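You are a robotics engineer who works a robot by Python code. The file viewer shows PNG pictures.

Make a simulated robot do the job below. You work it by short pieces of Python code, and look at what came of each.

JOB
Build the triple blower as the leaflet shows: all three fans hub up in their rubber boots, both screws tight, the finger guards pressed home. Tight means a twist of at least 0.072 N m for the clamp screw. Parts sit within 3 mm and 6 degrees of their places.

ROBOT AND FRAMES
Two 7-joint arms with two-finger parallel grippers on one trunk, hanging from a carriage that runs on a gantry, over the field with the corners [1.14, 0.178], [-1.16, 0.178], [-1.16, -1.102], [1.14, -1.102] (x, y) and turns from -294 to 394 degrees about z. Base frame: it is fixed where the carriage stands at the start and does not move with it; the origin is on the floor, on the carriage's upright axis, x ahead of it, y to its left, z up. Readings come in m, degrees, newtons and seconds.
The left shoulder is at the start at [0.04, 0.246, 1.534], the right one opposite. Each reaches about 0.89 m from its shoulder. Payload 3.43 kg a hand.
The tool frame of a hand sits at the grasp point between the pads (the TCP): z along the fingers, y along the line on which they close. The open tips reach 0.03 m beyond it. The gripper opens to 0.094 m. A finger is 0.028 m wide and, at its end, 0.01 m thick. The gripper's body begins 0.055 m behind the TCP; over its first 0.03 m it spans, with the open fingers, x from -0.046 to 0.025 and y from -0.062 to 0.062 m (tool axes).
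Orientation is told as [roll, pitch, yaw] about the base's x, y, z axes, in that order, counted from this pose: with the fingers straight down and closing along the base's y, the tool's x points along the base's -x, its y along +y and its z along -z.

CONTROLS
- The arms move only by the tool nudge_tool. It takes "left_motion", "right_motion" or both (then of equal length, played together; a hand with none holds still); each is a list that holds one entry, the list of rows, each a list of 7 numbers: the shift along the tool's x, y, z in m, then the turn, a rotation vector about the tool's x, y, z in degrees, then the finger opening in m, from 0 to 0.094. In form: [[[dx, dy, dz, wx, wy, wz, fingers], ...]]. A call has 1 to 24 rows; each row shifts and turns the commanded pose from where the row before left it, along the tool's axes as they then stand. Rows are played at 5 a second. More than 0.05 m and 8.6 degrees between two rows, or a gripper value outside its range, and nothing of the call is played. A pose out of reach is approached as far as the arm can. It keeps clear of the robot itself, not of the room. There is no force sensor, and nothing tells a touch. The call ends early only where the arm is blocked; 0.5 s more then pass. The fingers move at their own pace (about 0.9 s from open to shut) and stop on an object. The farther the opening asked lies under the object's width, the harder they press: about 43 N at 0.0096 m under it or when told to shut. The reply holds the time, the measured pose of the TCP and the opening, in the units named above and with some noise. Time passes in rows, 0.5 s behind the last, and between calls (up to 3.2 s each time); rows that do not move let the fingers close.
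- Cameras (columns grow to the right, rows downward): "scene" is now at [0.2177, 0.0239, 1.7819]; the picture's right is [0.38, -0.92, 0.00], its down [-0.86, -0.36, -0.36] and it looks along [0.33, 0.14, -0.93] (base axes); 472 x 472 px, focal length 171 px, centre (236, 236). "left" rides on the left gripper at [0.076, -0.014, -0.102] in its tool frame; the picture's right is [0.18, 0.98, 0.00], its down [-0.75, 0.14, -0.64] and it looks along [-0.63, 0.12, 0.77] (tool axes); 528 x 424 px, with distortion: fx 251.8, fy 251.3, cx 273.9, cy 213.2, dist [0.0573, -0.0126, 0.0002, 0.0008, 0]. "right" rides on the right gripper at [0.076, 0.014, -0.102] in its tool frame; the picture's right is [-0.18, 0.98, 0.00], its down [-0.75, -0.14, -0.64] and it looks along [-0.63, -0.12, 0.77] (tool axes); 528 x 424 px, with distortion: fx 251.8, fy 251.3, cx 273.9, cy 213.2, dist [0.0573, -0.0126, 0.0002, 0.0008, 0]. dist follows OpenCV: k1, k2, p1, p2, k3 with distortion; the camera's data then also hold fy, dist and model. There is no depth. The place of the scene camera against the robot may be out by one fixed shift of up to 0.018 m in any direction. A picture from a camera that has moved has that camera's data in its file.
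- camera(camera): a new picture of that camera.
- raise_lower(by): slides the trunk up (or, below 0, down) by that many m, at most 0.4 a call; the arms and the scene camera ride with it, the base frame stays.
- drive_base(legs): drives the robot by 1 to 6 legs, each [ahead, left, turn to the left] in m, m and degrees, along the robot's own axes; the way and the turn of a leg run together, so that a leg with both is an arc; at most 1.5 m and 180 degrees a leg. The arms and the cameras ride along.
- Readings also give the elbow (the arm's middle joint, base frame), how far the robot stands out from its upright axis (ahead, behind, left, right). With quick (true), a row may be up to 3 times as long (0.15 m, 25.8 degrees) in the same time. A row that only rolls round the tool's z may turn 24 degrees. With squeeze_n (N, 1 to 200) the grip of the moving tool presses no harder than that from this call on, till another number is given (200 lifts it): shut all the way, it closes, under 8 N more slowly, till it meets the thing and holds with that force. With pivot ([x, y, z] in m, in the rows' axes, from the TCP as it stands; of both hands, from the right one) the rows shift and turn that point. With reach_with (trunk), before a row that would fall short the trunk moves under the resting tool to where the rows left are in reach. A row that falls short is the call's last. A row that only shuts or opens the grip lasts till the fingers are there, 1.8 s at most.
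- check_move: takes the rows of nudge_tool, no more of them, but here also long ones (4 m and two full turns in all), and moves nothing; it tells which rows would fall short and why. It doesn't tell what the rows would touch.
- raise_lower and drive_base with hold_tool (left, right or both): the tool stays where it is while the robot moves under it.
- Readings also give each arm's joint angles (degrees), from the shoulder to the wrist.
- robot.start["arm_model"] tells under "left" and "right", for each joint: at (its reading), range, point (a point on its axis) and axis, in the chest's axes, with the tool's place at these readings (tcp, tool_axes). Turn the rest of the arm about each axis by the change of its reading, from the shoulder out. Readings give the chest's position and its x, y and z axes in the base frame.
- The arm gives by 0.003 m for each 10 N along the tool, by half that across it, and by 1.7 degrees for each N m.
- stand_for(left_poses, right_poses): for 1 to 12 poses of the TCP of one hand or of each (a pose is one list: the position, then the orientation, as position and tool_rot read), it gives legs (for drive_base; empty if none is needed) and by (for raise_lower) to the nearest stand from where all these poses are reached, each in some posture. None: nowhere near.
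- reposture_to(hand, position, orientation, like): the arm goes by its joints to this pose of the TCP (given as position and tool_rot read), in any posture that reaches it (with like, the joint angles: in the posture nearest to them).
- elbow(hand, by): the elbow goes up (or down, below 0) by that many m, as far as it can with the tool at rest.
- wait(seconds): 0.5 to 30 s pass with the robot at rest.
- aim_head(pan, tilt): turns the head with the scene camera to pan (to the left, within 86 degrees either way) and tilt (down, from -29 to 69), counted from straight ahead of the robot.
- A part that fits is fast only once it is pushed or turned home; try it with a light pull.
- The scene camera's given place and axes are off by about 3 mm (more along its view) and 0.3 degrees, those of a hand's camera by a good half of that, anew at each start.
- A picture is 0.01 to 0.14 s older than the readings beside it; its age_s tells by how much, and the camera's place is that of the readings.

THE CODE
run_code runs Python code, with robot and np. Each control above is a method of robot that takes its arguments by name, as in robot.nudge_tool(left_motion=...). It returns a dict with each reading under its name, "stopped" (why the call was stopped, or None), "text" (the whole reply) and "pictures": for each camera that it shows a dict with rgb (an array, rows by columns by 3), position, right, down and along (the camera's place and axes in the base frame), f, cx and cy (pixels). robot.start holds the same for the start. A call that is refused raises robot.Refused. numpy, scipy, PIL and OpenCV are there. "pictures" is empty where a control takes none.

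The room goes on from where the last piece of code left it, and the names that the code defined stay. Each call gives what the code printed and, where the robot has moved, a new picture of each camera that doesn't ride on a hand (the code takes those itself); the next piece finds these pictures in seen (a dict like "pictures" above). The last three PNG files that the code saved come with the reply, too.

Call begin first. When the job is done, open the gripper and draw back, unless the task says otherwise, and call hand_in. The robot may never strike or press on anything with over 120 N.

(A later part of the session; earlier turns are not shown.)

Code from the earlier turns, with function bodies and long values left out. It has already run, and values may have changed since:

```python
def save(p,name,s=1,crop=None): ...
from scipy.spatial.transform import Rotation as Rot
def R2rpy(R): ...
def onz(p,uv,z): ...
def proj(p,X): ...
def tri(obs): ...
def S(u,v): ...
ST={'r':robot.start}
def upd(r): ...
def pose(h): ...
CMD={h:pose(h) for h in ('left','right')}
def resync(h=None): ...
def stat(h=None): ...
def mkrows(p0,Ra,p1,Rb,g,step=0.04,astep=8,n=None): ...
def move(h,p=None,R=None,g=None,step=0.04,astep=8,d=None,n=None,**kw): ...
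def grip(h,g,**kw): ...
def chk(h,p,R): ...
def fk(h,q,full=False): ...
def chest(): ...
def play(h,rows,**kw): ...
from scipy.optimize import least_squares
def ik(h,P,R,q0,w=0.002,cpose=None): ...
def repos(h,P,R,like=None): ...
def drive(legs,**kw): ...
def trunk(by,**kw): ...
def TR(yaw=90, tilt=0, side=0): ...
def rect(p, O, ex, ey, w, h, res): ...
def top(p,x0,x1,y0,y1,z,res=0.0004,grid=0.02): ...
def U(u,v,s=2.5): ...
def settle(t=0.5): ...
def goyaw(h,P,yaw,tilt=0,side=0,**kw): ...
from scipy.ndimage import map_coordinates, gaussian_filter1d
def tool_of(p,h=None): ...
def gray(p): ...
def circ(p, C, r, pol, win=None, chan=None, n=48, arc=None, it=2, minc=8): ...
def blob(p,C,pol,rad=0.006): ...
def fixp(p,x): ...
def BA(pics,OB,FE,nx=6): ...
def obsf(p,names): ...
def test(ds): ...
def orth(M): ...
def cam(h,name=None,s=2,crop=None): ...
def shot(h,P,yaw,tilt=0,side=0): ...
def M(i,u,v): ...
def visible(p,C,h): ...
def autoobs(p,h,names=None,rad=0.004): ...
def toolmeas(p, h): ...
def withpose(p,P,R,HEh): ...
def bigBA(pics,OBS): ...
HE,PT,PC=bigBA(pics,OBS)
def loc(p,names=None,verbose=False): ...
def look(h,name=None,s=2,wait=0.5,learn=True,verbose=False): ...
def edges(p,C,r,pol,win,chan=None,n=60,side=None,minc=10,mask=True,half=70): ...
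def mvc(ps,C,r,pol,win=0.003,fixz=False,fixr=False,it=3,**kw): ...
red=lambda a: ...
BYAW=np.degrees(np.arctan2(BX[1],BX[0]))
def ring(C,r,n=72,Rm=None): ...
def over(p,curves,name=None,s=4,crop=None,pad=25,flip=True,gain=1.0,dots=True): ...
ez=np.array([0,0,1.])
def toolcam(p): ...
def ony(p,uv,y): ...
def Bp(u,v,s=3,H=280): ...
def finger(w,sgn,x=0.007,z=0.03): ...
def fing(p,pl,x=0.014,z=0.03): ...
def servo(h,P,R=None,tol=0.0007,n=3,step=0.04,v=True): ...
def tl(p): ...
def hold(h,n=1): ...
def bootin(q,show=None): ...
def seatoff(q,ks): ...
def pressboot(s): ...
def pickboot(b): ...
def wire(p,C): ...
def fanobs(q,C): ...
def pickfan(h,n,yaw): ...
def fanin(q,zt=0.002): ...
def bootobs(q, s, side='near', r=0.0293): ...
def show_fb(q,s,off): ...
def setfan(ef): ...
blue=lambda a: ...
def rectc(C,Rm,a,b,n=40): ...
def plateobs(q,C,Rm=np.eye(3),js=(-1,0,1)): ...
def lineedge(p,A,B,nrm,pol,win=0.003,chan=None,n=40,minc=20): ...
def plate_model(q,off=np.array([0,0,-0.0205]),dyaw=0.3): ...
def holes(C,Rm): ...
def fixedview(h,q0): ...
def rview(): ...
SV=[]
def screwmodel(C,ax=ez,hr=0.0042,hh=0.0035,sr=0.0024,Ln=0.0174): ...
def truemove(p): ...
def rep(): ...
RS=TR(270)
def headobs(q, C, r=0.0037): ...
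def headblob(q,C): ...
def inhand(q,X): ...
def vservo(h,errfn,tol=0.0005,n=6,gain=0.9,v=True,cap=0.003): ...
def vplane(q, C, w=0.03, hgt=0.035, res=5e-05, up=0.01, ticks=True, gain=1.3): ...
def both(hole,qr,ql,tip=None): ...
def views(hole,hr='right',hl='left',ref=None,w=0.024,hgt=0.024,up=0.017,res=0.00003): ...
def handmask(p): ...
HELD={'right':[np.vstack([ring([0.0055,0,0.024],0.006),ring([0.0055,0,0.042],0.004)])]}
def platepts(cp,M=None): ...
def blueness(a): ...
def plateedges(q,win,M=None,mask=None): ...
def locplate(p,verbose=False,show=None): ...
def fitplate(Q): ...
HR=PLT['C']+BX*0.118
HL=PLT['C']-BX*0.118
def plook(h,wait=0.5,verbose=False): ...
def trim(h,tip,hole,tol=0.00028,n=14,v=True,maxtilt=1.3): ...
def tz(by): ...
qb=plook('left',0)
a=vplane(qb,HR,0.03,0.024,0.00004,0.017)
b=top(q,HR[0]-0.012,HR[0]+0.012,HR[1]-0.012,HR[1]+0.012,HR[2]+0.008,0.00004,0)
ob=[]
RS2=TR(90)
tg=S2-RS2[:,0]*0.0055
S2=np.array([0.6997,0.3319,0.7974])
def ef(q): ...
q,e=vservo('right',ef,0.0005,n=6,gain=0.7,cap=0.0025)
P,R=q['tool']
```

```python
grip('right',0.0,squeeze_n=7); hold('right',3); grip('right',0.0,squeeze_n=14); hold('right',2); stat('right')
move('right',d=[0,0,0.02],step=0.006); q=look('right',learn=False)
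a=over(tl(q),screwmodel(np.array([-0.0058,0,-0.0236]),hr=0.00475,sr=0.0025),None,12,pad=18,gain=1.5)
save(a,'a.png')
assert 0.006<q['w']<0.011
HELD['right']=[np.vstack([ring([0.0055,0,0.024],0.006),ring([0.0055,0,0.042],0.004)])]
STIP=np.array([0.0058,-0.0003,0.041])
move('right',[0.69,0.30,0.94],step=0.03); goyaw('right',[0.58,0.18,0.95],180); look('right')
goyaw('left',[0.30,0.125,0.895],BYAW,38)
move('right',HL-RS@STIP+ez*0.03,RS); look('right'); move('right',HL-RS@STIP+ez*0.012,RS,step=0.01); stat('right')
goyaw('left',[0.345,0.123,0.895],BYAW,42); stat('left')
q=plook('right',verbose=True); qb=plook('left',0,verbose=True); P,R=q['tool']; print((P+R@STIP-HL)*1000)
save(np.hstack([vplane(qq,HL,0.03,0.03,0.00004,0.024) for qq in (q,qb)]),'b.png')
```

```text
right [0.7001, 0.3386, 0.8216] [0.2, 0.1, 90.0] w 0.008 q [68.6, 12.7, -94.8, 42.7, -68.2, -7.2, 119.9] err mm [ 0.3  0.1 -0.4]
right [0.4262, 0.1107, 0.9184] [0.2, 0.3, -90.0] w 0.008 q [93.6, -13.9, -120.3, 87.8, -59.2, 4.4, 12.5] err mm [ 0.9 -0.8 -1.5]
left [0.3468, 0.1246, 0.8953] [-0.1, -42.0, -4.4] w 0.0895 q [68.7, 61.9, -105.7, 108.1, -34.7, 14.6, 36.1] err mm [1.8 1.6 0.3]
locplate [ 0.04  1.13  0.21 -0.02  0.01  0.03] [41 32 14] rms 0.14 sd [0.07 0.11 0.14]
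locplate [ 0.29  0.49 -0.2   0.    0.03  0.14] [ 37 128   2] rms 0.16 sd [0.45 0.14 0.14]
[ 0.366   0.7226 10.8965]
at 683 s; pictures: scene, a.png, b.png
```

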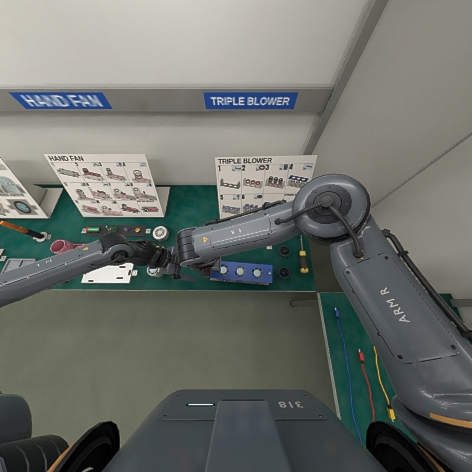

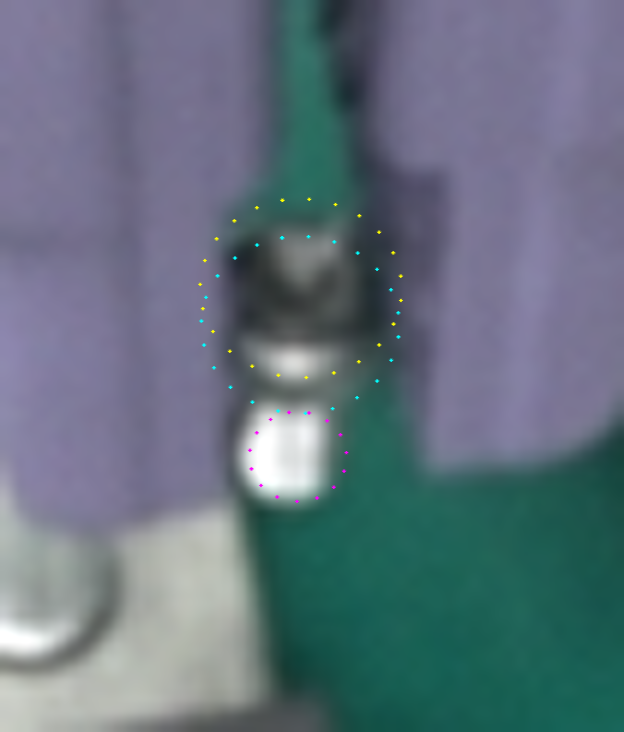

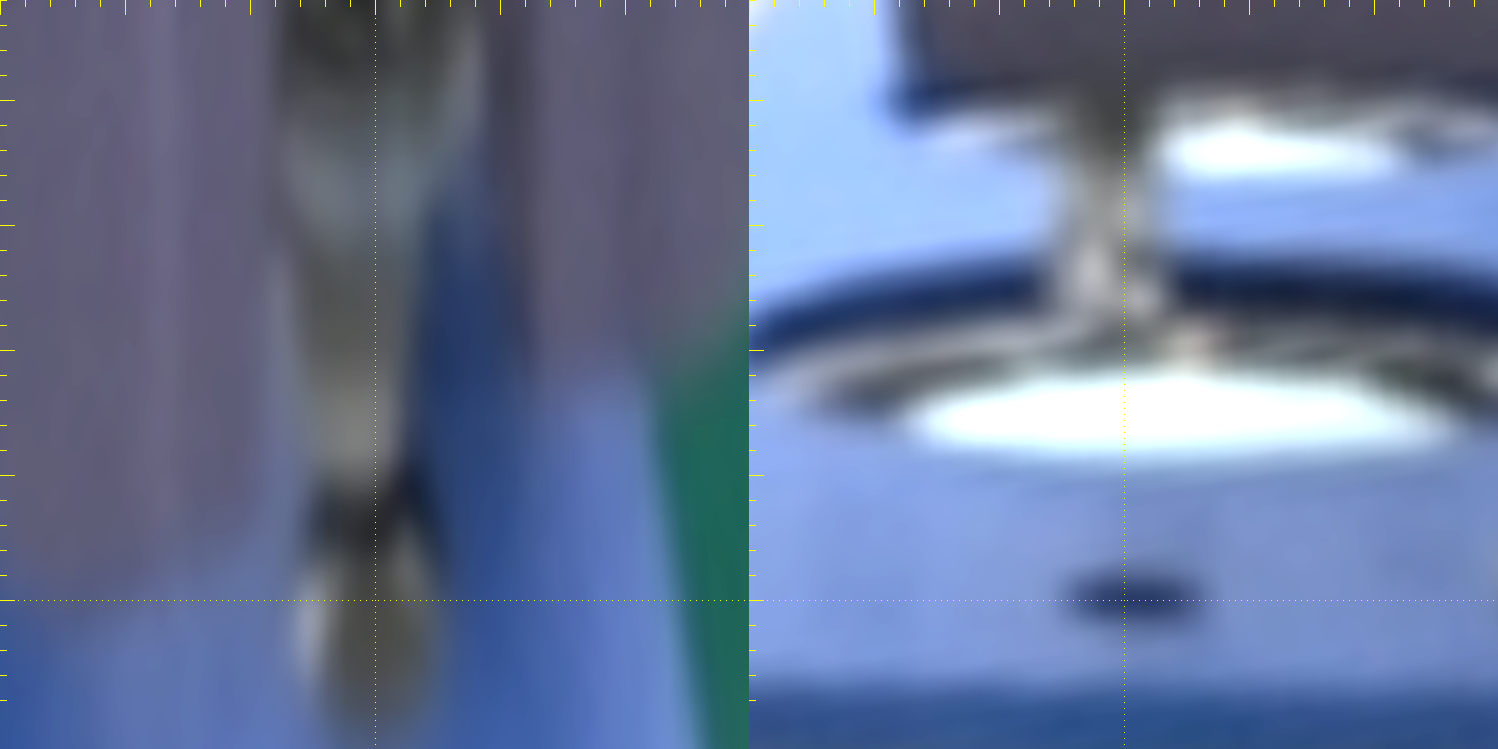

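```python
STIP=np.array([0.0061,0.0003,0.041])
move('right',d=[-0.0009,-0.001,-0.0078],step=0.004)
q,e=trim('right',STIP,HL)
qb=plook('left',0)
save(np.hstack([vplane(qq,HL,0.024,0.024,0.00004,0.017) for qq in (q,qb)]),'a.png')
```

```text
trim [ 0.62 -0.4  -2.52] ['plate83'] [0. 0.]
  trim [ 0.04  0.42 -2.4 ] ['plate85'] [-0.56  0.53]
  trim [ 0.08  0.38 -2.43] ['plate85'] [0.03 0.53]
  trim [ 0.09 -0.75 -2.49] ['plate85'] [0.56 0.53]
  trim [ 1.02 -0.24 -3.21] ['plate82'] [0.91 0.53]
  trim [ 0.03 -0.11 -3.08] ['plate85'] [0.57 0.53]
at 689 s; pictures: scene, a.png
```

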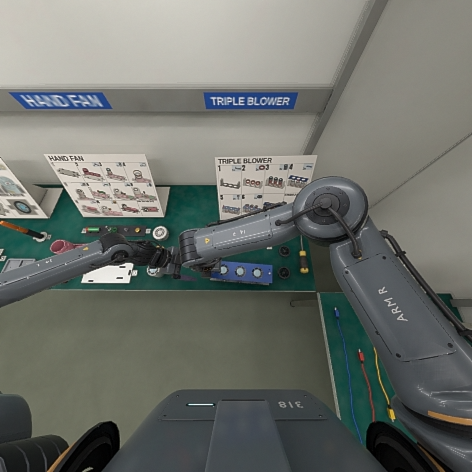

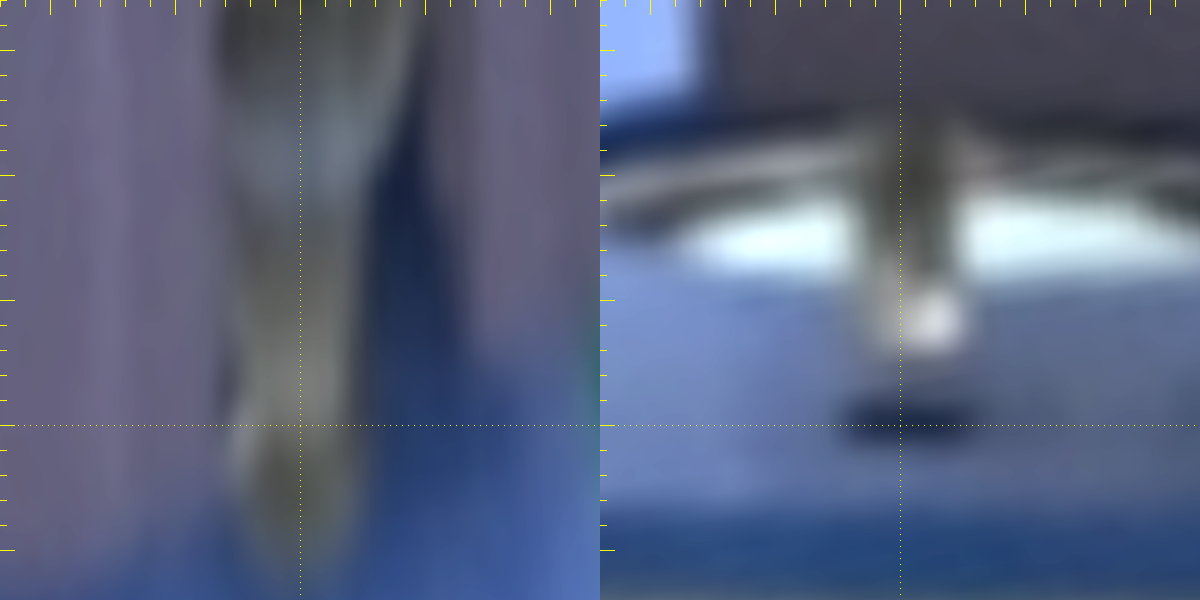

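```python
ims=[]
for by in (-0.002,-0.002,-0.002,-0.003,-0.003):
    dz=tz(by); q=plook('right',0); P,R=q['tool']; qb=plook('left',0); e=(P+R@STIP-HL)*1000; print(by,e,ST['r']['right_grip_width'],qb['tool'][0])
    ims.append(np.vstack([over(tl(q),screwmodel(np.array([-0.0058,0,-0.0236]),hr=0.00475,sr=0.0025)[:1],None,7,crop=(250,140,300,185),gain=1.4),vplane(qb,HL,0.0246,0.02,0.00007,0.015)[:,:350]]))
save(np.hstack(ims),'a.png')
```

```text
-0.002 [-0.0555 -0.0018  1.0572] 0.008 [0.3469 0.1242 0.8931]
-0.002 [-0.0979  0.0952 -0.9958] 0.008 [0.3472 0.1244 0.8916]
-0.002 [ 0.1686 -0.2153 -2.8523] 0.008 [0.3468 0.1245 0.8897]
-0.003 [ 0.072  -0.08   -5.8468] 0.008 [0.3472 0.1246 0.8871]
-0.003 [ 0.1176  0.7803 -8.3801] 0.008 [0.3457 0.1265 0.8835]
at 695 s; pictures: scene, a.png
```

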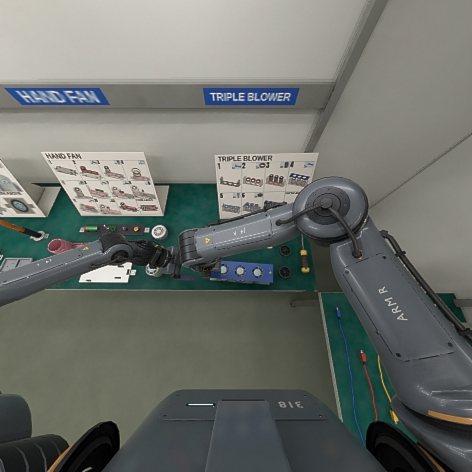

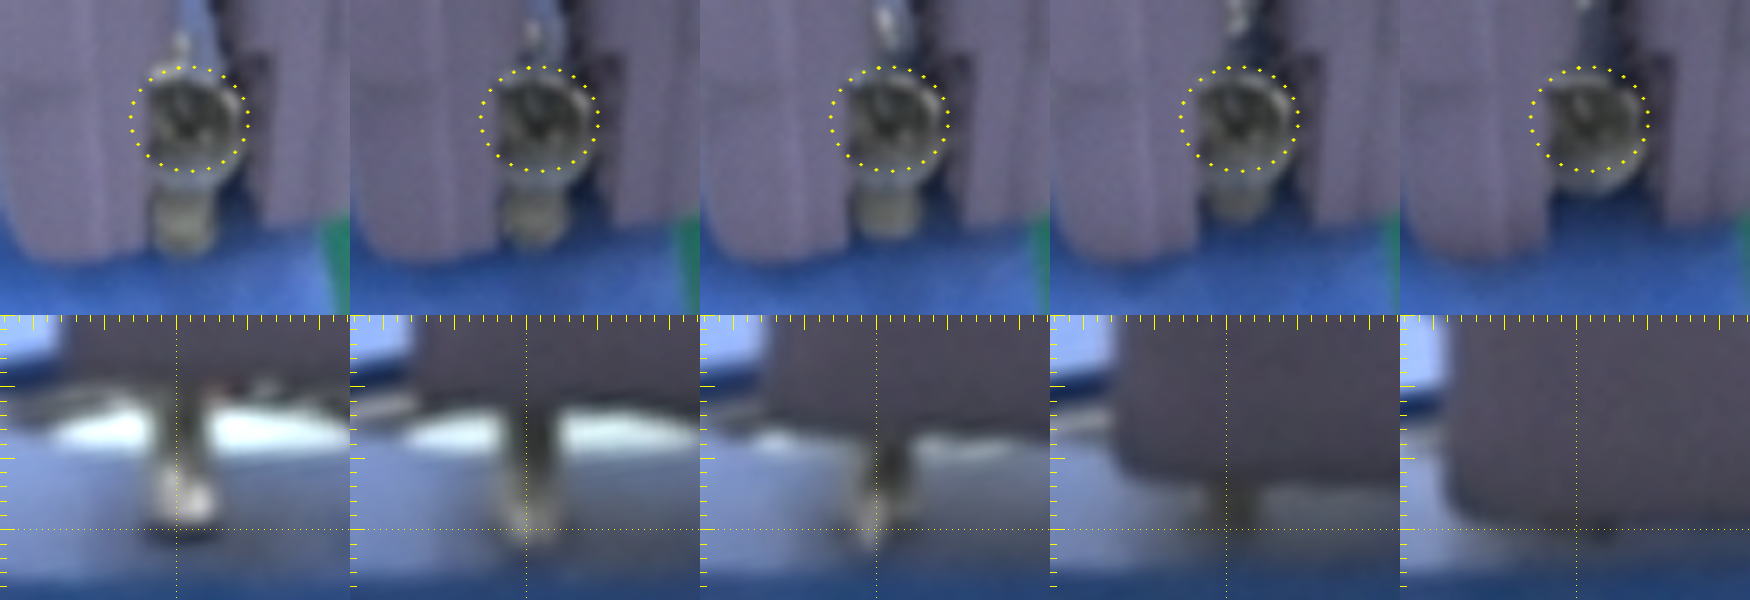

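```python
grip('right',0.022); hold('right',1); move('right',d=[0,0,0.03],step=0.01); HELD['right']=[]
q=plook('right'); qb=plook('left',0,True)
a=vplane(qb,HL,0.03,0.024,0.00004,0.017)
b=top(q,HL[0]-0.012,HL[0]+0.012,HL[1]-0.012,HL[1]+0.012,HL[2]+0.008,0.00004,0)
save(np.hstack([a[:599],b[:599]]),'a.png')
goyaw('left',[0.28,0.12,0.97],BYAW,10)
move('right',[0.55,0.13,0.97],g=0.094); goyaw('right',[0.75,0.2,0.97],180)
DV=[]
for a in [([0.80,0.22,0.96],180,-10),([0.78,0.17,0.93],180,0),([0.80,0.30,0.90],180,0),([0.83,0.22,0.96],90,-10),([0.83,0.18,0.93],90,0),([0.84,0.32,0.88],90,0)]:
    goyaw('right',*a); DV.append(look('right',verbose=True))
save(np.hstack([top(DV[0],0.78,0.89,0.09,0.34,0.795,0.00025,0.01),top(DV[3],0.78,0.89,0.09,0.34,0.795,0.00025,0.01),top(DV[1],0.78,0.89,0.09,0.34,0.795,0.00025,0.01)]),'b.png')
```

```text
locplate [ 0.83  2.95  0.29  0.   -0.1  -0.13] [ 21 128  30] rms 0.12 sd [0.64 0.16 0.13]
loc ['h1', 'h2'] [-0.45 -0.28  0.22 -0.    0.02  0.01]
loc ['h2'] [ 0.03  0.2  -0.04  0.   -0.   -0.  ]
loc ['h2'] [ 0.56 -0.49 -0.43 -0.02 -0.02  0.01]
loc ['h1'] [-0.09 -0.19  0.01 -0.    0.    0.  ]
at 714 s; pictures: scene, a.png, b.png
```

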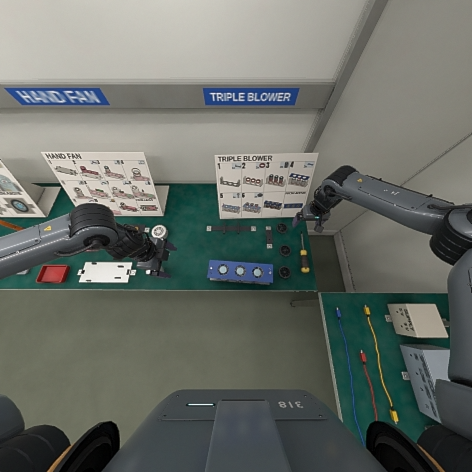

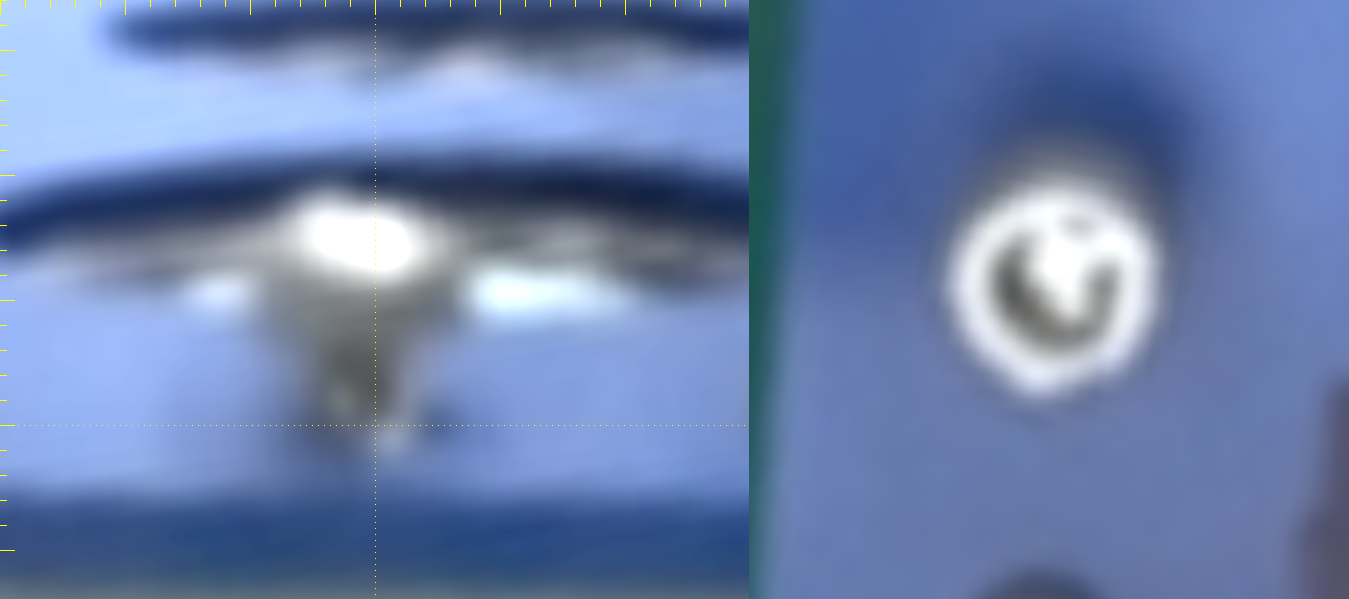

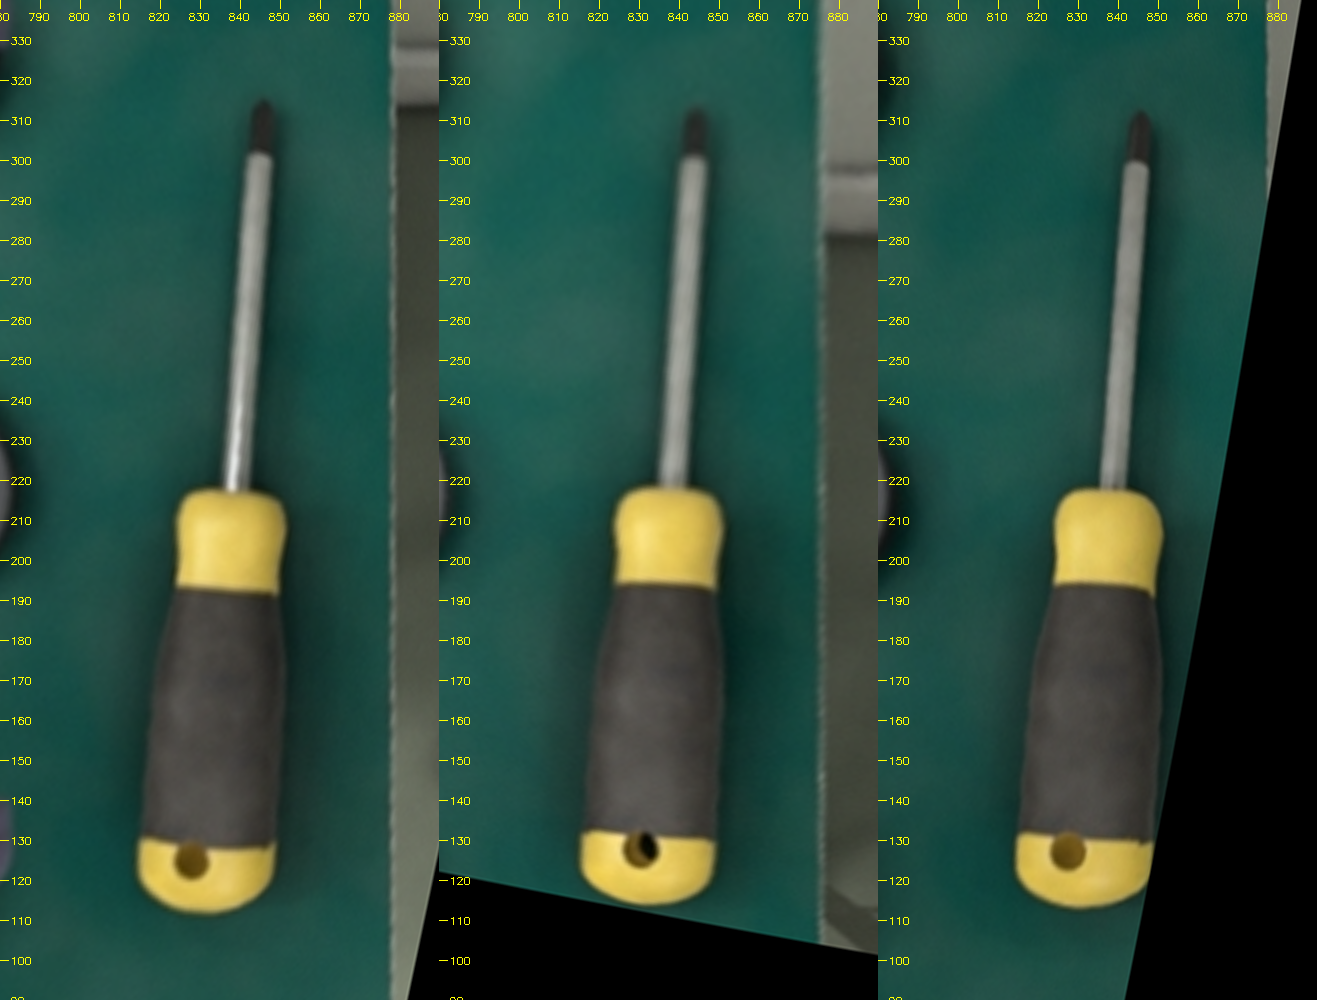

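```python
def Tp(k,u,v): 
    q=[DV[0],DV[3],DV[1]][k]; return (q,proj(q,[0.78+(u-439*k)*0.00025,0.34-v*0.00025,0.795]))
for n,pts in dict(tip=[(263,100),(696,108),(1141,111)],band=[(260,154),(694,157),(1136,163)],root=[(237,490),(673,488),(1113,488)],butt=[(205,912),(648,905),(1082,908)],hole=[(191,861),(641,850),(1068,851)]).items():
    print(n,tri([Tp(k,*uv) for k,uv in enumerate(pts)]))
DPROF=[(0.004,0.011),(0.012,0.017),(0.03,0.017),(0.055,0.017),(0.08,0.0127),(0.094,0.0135),(0.103,0.009),(0.11,0.00325),(0.15,0.00325),(0.187,0.00325),(0.2,0.0008)]
def drivermodel(B,ax,prof=DPROF,n=24):
    Rm=Rot.align_vectors([ax],[ez])[0].as_matrix(); return [np.vstack([ring(B+np.array(ax)*s_,r_,n,Rm) for s_,r_ in prof])]
DB=np.array([0.8315,0.1145,0.7975]); DT=np.array([0.8448,0.3145,0.794]); DA=(DT-DB)/np.linalg.norm(DT-DB)
ims=[over(DV[i],drivermodel(DB,DA),None,3,crop=(0,0,528,240)) for i in (0,1)]
save(np.vstack(ims),'a.png')
```

```text
tip (array([0.8453, 0.319 , 0.7845]), [array([ 0.1, -0. ]), array([0.1, 0.2]), array([ 0.1, -0.1])])
band (array([0.8444, 0.3042, 0.7873]), [array([0. , 0.2]), array([ 0.1, -0.3]), array([-0.6, -0.4])])
root (array([0.8388, 0.2178, 0.7953]), [array([-0.2,  0.5]), array([-0.4, -0.1]), array([ 0.1, -0.1])])
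butt (array([0.8319, 0.1147, 0.8028]), [array([-0.1,  0.2]), array([-0.2, -0.6]), array([-0.4,  0.1])])
hole (array([0.8295, 0.1294, 0.8112]), [array([ 0.1, -0. ]), array([ 0. , -0.2]), array([-0.3,  0. ])])
at 714 s; pictures: a.png
```

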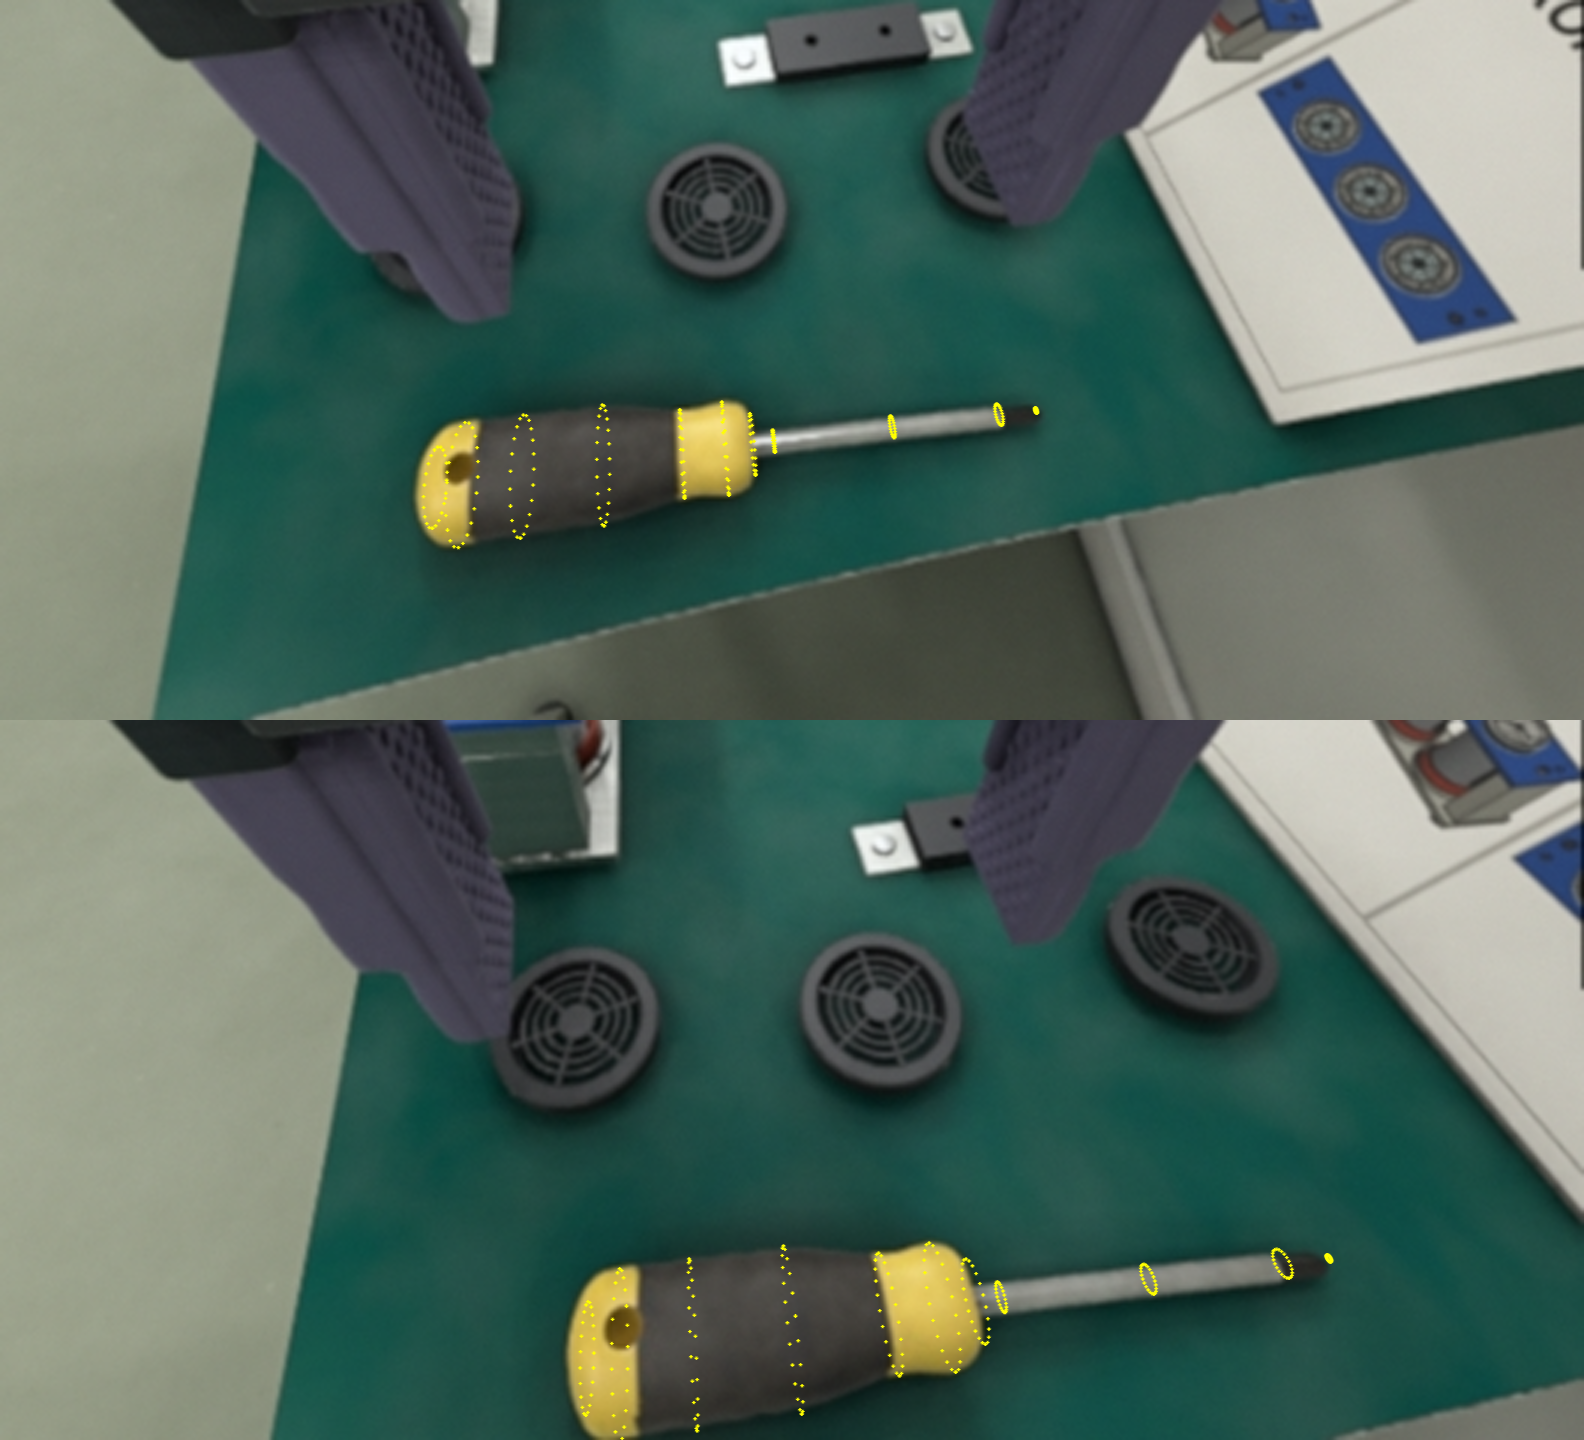

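```python
DB=np.array([0.8319,0.1147,0.8028]); DT=np.array([0.8453,0.319,0.7845]); DLEN=np.linalg.norm(DT-DB); DA=(DT-DB)/DLEN; print(DLEN,DA)
DPROF=[(0.004,0.011),(0.012,0.017),(0.03,0.017),(0.055,0.017),(0.08,0.0127),(0.094,0.0135),(0.103,0.009),(0.11,0.00325),(0.15,0.00325),(0.191,0.00325),(0.2055,0.0008)]
xt=DA; yt=np.cross(-ez,xt); yt/=np.linalg.norm(yt); zt=np.cross(xt,yt); RD=np.c_[xt,yt,zt]; print(R2rpy(RD))
GD=DB+DA*0.090-zt*0.0185; print(GD)
goyaw('right',[0.82,0.22,0.93],180); grip('right',0.056); move('right',GD+ez*0.1,RD); look('right')
q=servo('right',GD+ez*0.045,RD,n=2); stat('right')
over(q,drivermodel(DB,DA,DPROF[:8]),'a.png',4,crop=(160,0,400,250))
```

```text
0.20555519939909087 [ 0.0652  0.9939 -0.089 ]
[  0.      -5.1076 -93.7526]
[0.8379 0.2058 0.8132]
 servo [-1.15 -0.76  1.36] [0.2  0.24 0.03] []
 servo [-1.06 -0.45  1.04] [-0.14 -0.17  0.02] []
right [0.8374, 0.2053, 0.8592] [0.2, -5.3, -93.8] w 0.0572 q [90.2, 43.4, -125.5, 93.2, -57.9, 2.4, -36.6] err mm [-0.1 -0.3  0.6]
at 726 s; pictures: scene, a.png
```

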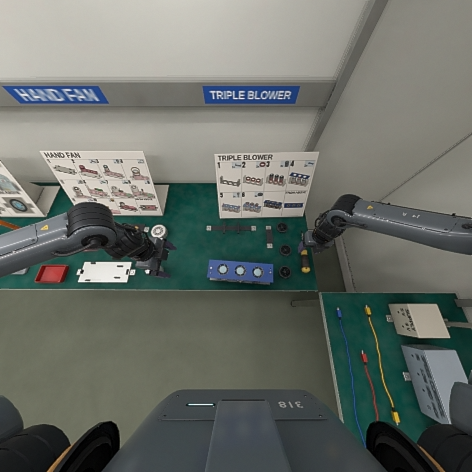

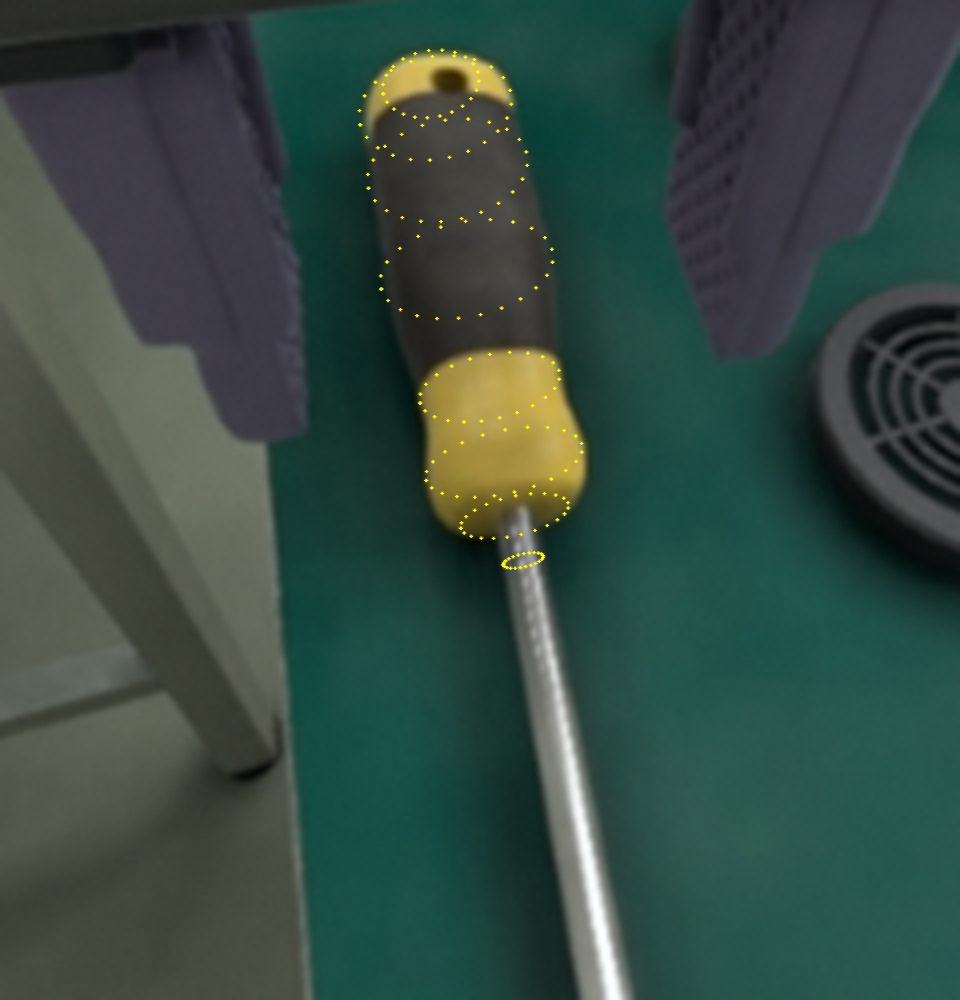

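```python
move('right',GD,RD,step=0.015); q=look('right',learn=False); print(q['tool'][0]-GD)
grip('right',0.0,squeeze_n=40); hold('right',2); stat('right')
move('right',d=[0,0,0.03],step=0.01); move('right',d=[-0.02,-0.03,0.10],step=0.03); q=look('right'); stat('right')
t=toolcam(q)
over(t,drivermodel(np.array([-0.09,0,0.0185]),[1,0,0],DPROF[3:9]),'a.png',4,crop=(160,0,400,250))
```

```text
[ 0.0001  0.0008 -0.001 ]
right [0.838, 0.2066, 0.8123] [0.2, -5.4, -93.7] w 0.0265 q [84.3, 40.6, -125.9, 87.1, -53.6, 1.6, -38.8] err mm [ 0.1  0.8 -0.9]
right [0.8194, 0.1787, 0.9427] [0.2, -5.4, -93.7] w 0.0265 q [101.3, 48.5, -123.0, 108.4, -67.1, 4.3, -28.3] err mm [ 1.1  2.  -0.5]
at 733 s; pictures: scene, a.png
```

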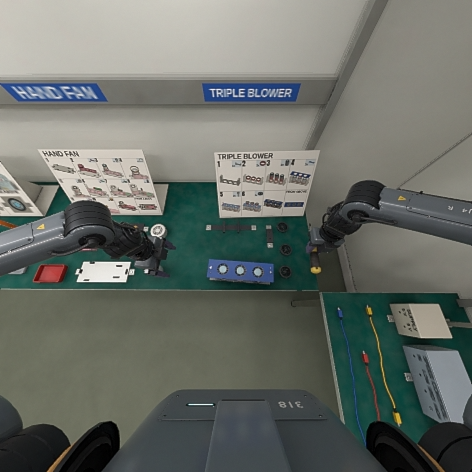

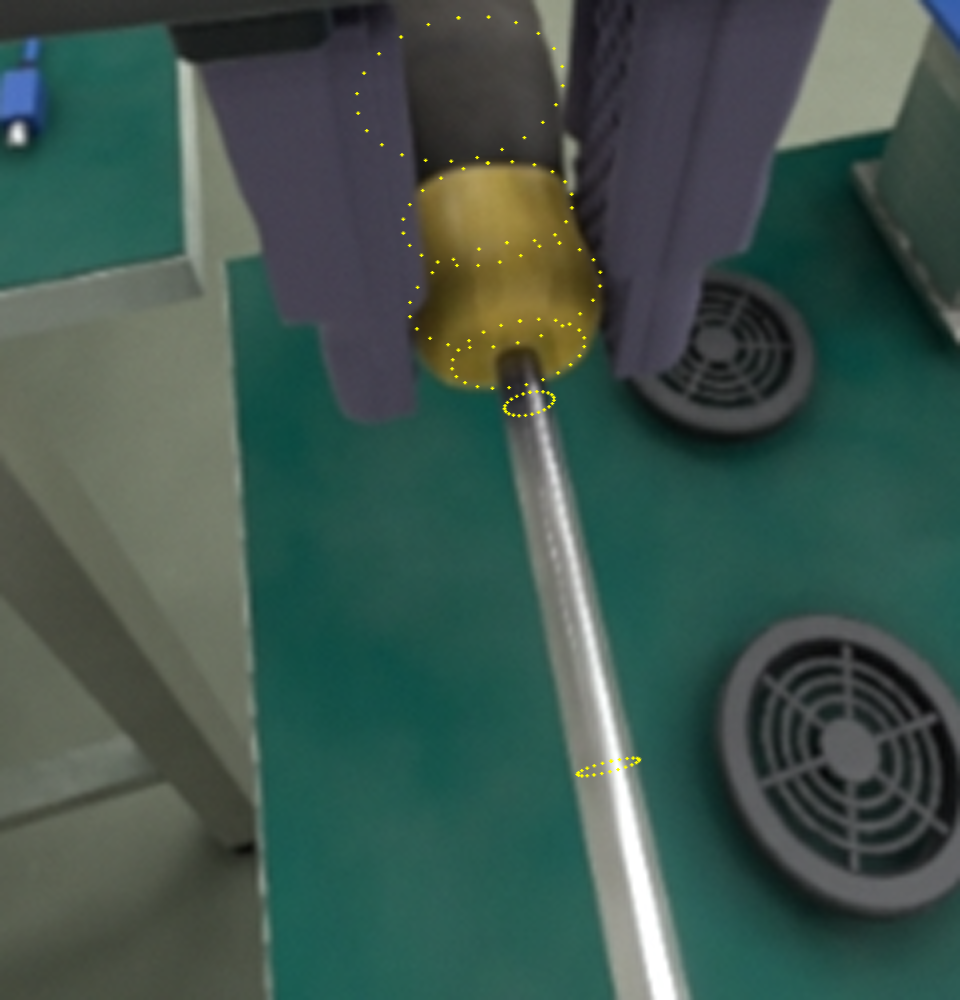

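```python
def trunk2(by):
    c1={h:(CMD[h][0].copy(),CMD[h][1].copy()) for h in CMD}
    trunk(by)
    for h in CMD: CMD[h]=(0.5*(CMD[h][0]+c1[h][0]+ez*by),c1[h][1])
trunk2(0.17)
goyaw('right',[0.72,0.18,1.05],180,0); 
goyaw('right',[0.62,0.19,1.02],180,50); stat('right')
HO=np.array([0.55,0.20,1.0])
chk('right',HO,TR(180,90))
goyaw('right',HO,180,90); q=look('right'); stat('right')
over(toolcam(q),drivermodel(np.array([-0.09,0,0.0185]),[1,0,0],DPROF[3:9]),'a.png',3,crop=(160,0,400,250))
```

```text
chest [0.5374, -0.2485, 1.4739]
right [0.619, 0.1926, 1.0182] [-0.2, -50.2, 179.8] w 0.0265 q [63.2, 45.5, -102.7, 94.1, -23.8, 16.1, 44.1] err mm [-1.   2.6 -1.8]
every row is in reach
right [0.5479, 0.2009, 1.0005] [5.2, -89.7, 174.8] w 0.0265 q [40.7, 29.7, -89.6, 64.6, -0.3, 54.5, 40.6] err mm [-1.4  0.6  0.4]
at 743 s; pictures: scene, a.png
```

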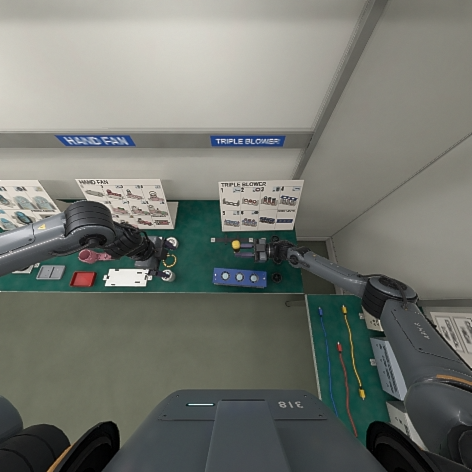

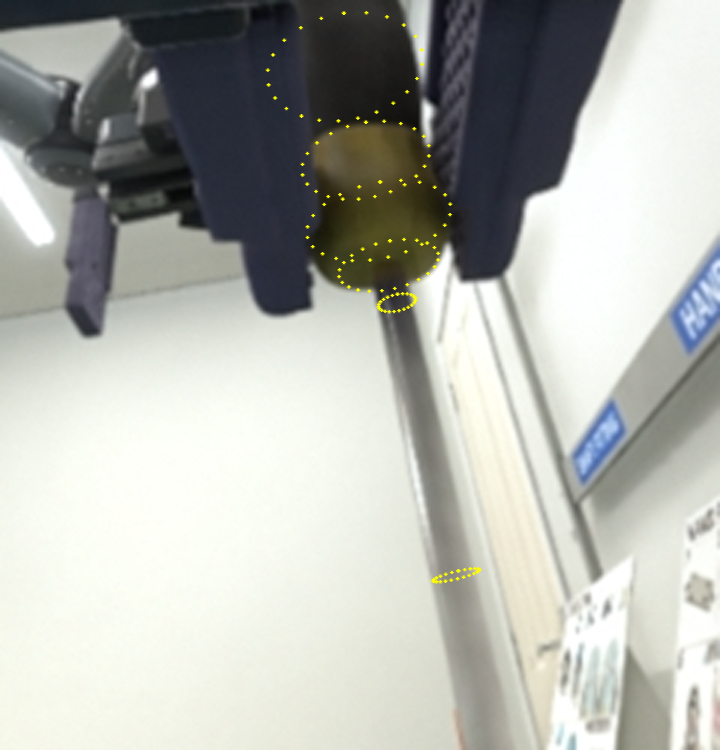

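```python
P,R=q['tool']; B0=P+R@[-0.09,0,0.0185]; A0=R[:,0]; print(B0,A0)
goyaw('left',[0.42,0.20,1.07],0,25); qa=look('left')
goyaw('left',[0.40,0.10,1.10],35,25); goyaw('left',[0.50,0.07,1.07],75,28); qb=look('left'); stat('left')
ims=[over(qq,drivermodel(B0,A0,DPROF),None,4,crop=(210,0,340,250)) for qq in (qa,qb)]
save(np.hstack(ims),'a.png')
```

```text
[0.529  0.2008 1.0902] [ 0.0051 -0.0006 -1.    ]
NOTE left hand out of reach, approached as far as the arm can row 6 (row 6: joint 5, 7 at its end (1 is at the shoulder); short by 0.01 m and 4.0 degrees)
STOPPED None
Traceback (most recent call last):
  File "code90", line 4, in <module>
    goyaw('left',[0.40,0.10,1.10],35,25); goyaw('left',[0.50,0.07,1.07],75,28); qb=look('left'); stat('left')
                                          ~~~~~^^^^^^^^^^^^^^^^^^^^^^^^^^^^^^^
  File "code18", line 4, in goyaw
    return move(h,P,TR(yaw,tilt,side),**kw)
  File "code3", line 42, in move
    return play(h,mkrows(p0,Ra,p1,R,GR[h] if g is None else g,step,astep,n),**kw)
  File "code5", line 27, in play
    print('STOPPED',r['stopped']); resync(h); raise RuntimeError('move fell short: '+r['text'])
                                              ^^^^^^^^^^^^^^^^^^^^^^^^^^^^^^^^^^^^^^^^^^^^^^^^^
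RuntimeError: move fell short: t: 747.8
left_position: [0.4885, 0.0754, 1.0717]
left_tool_rot: [-0.6, -27.8, 71.6]
left_grip_width: 0.0895
left_joint angles: [65.2, 23.2, -99.8, 126.5, -83.6, -57.6, 172.4]
left_elbow: [0.1832, 0.0792, 1.3274]
left hand out of reach, approached as far as the arm can: row 6 (row 6: joint 5, 7 at its end (1 is at the shoulder); short by 0.01 m and 4.0 degrees)
right_position: [0.5485, 0.2013, 0.9999]
right_tool_rot: [163.9, -89.8, 16.2]
right_grip_width: 0.0264
right_joint angles: [41.3, 29.6, -91.4, 64.6, 2.9, 54.9, 43.0]
right_elbow: [0.9219, -0.0033, 1.2371]
left joints allow a turn about the tool's z of: [360.0, 0.0]
trunk travel left (down, up): [-0.624, 0.157]
robot x, y, heading: [0.5342, -0.2492, 90.5]
stands out: [0.503, 0.094, 0.418, 0.457]
chest position: [0.5364, -0.2484, 1.4717]
chest axes: [[-0.008, 1.0, -0.0001], [-1.0, -0.008, 0.0001], [0.0001, 0.0001, 1.0]]
head pan, tilt: [0.0, 68.1]
at 748 s; pictures: scene
```

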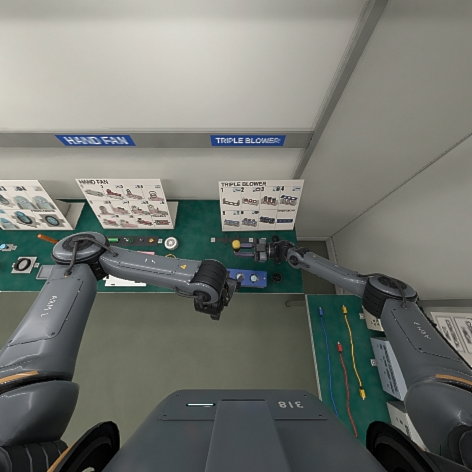

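```python
goyaw('left',[0.48,0.078,1.072],68,28); qb=look('left')
ims=[over(qq,drivermodel(B0,A0,DPROF),None,4,crop=(200,0,350,260)) for qq in (qa,qb)]
save(np.hstack(ims),'a.png')
```

```text
at 749 s; pictures: scene, a.png
```

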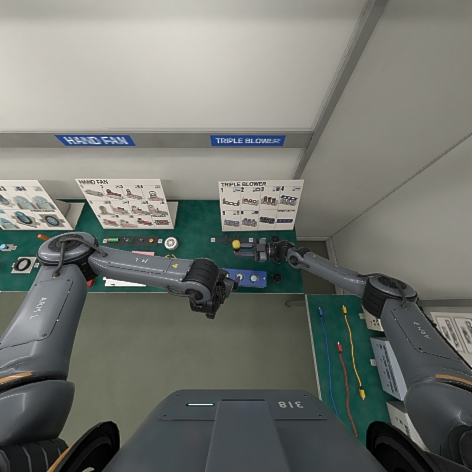

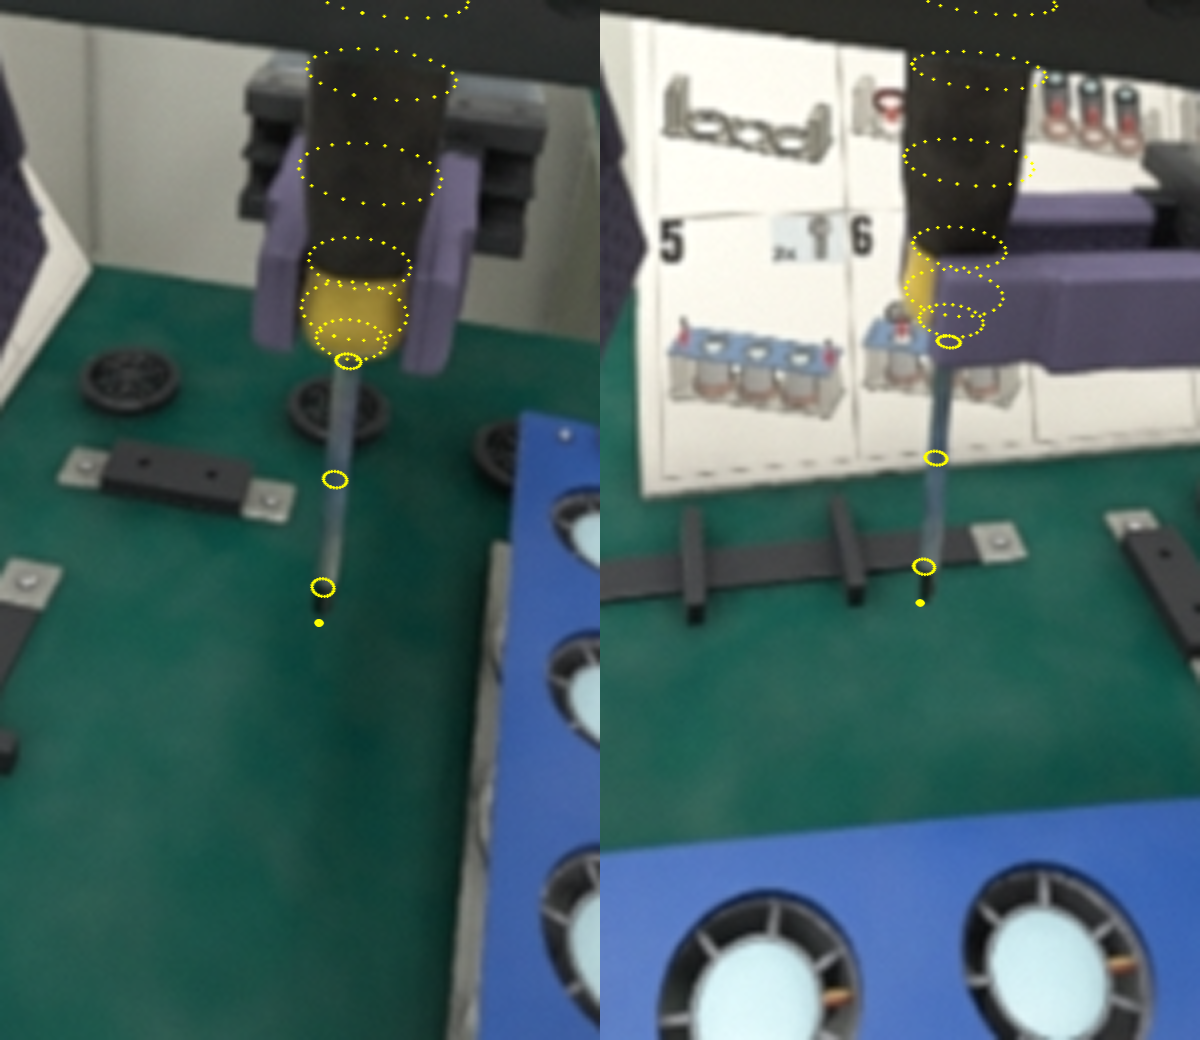

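```python
def silh(q,B,A,s_,r_,win=0.004,chan=None,minc=12):
    # centre offset and radius of the driver at station s_, across the line of sight
    C=B+A*s_; v=C-q['position']; n=np.cross(A,v); n/=np.linalg.norm(n)
    G=q['rgb'].astype(float); out=[]
    for sg in (1,-1):
        rr=np.linspace(r_-min(win,r_*0.8),r_+win,41); X=C+n*sg*rr[:,None]
        I=0
        for ds in (-0.002,0,0.002):
            uv=proj(q,X+A*ds); I=I+np.stack([map_coordinates(G[...,c],[uv[:,1],uv[:,0]],order=3,mode='nearest') for c in range(3)],1)/3
        g=np.linalg.norm(gaussian_filter1d(I,1.5,axis=0,order=1,mode='nearest'),axis=1); j=g[1:-1].argmax()+1
        a,b,c=g[j-1:j+2]; out.append(rr[j]+np.clip((a-c)/(2*(a-2*b+c)-1e-9),-1,1)*(rr[1]-rr[0]))
    return n,(out[0]-out[1])/2,(out[0]+out[1])/2
def fitdriver(views,B,A,it=2,v=True):
    for k in range(it):
        rows=[];rhs=[]
        Rm=Rot.align_vectors([A],[ez])[0].as_matrix()
        for q,sts in views:
            for s_,r_ in sts:
                n,c,r=silh(q,B,A,s_,r_,win=0.004 if k==0 else 0.002)
                if abs(r-r_)<0.0012: rows.append(np.r_[n@Rm[:,:2],n@Rm[:,:2]*s_]); rhs.append(c)
        rows=np.array(rows);rhs=np.array(rhs)
        s=least_squares(lambda x:np.r_[(rows@x-rhs)*1000,x*np.array([10,10,1,1])],np.zeros(4),loss='cauchy',f_scale=0.3,x_scale=[.001,.001,.01,.01]); x=s.x
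        B=B+Rm[:,:2]@x[:2]; A=A+Rm[:,:2]@x[2:]; A/=np.linalg.norm(A)
    if v: print('driver fit n',len(rhs),'res',np.median(np.abs(s.fun[:-4])).round(2),B,A,'tip',B+A*DLEN)
    return B,A
HS=[(s_,0.0163) for s_ in (0.03,0.035,0.04,0.045,0.05)]; SS=[(s_,0.00325) for s_ in np.arange(0.125,0.192,0.006)]
B1,A1=fitdriver([(qa,HS+SS),(qb,HS+SS)],B0+[-0.002,0.0005,0],(A0+[0.02,-0.004,0])/np.linalg.norm(A0+[0.02,-0.004,0]))
ims=[over(qq,drivermodel(B1,A1,DPROF,12),None,4,crop=(240,60,330,260)) for qq in (qa,qb)]
zt=A1; yt=np.cross(zt,[-1,0,0]); yt/=np.linalg.norm(yt); RH=np.c_[np.cross(yt,zt),yt,zt]; print(R2rpy(RH))
goyaw('left',[0.44,0.10,1.16],30,10); grip('left',0.06)
q=servo('left',B1-A1*0.05,RH,n=2); stat('left')
ims.append(over(q,drivermodel(B1,A1,DPROF,16),None,4,crop=(220,20,330,220)))
save(np.hstack(ims),'a.png')
```

```text
driver fit n 32 res 0.25 [0.5254 0.2012 1.0902] [ 0.031  -0.008  -0.9995] tip [0.5317 0.1995 0.8847]
[-0.4608 -1.7779  0.0143]
 servo [ 0.43 -1.85 -0.8 ] [0.19 0.21 0.19] ['h2']
 servo [ 0.63  0.5  -0.05] [0.21 0.15 0.19] []
left [0.5249, 0.2025, 1.1403] [-0.2, -1.6, 0.2] w 0.0597 q [95.0, 10.5, -109.0, 93.8, -70.0, 4.3, 82.9] err mm [0.9 0.7 0.2]
at 755 s; pictures: scene, a.png
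```

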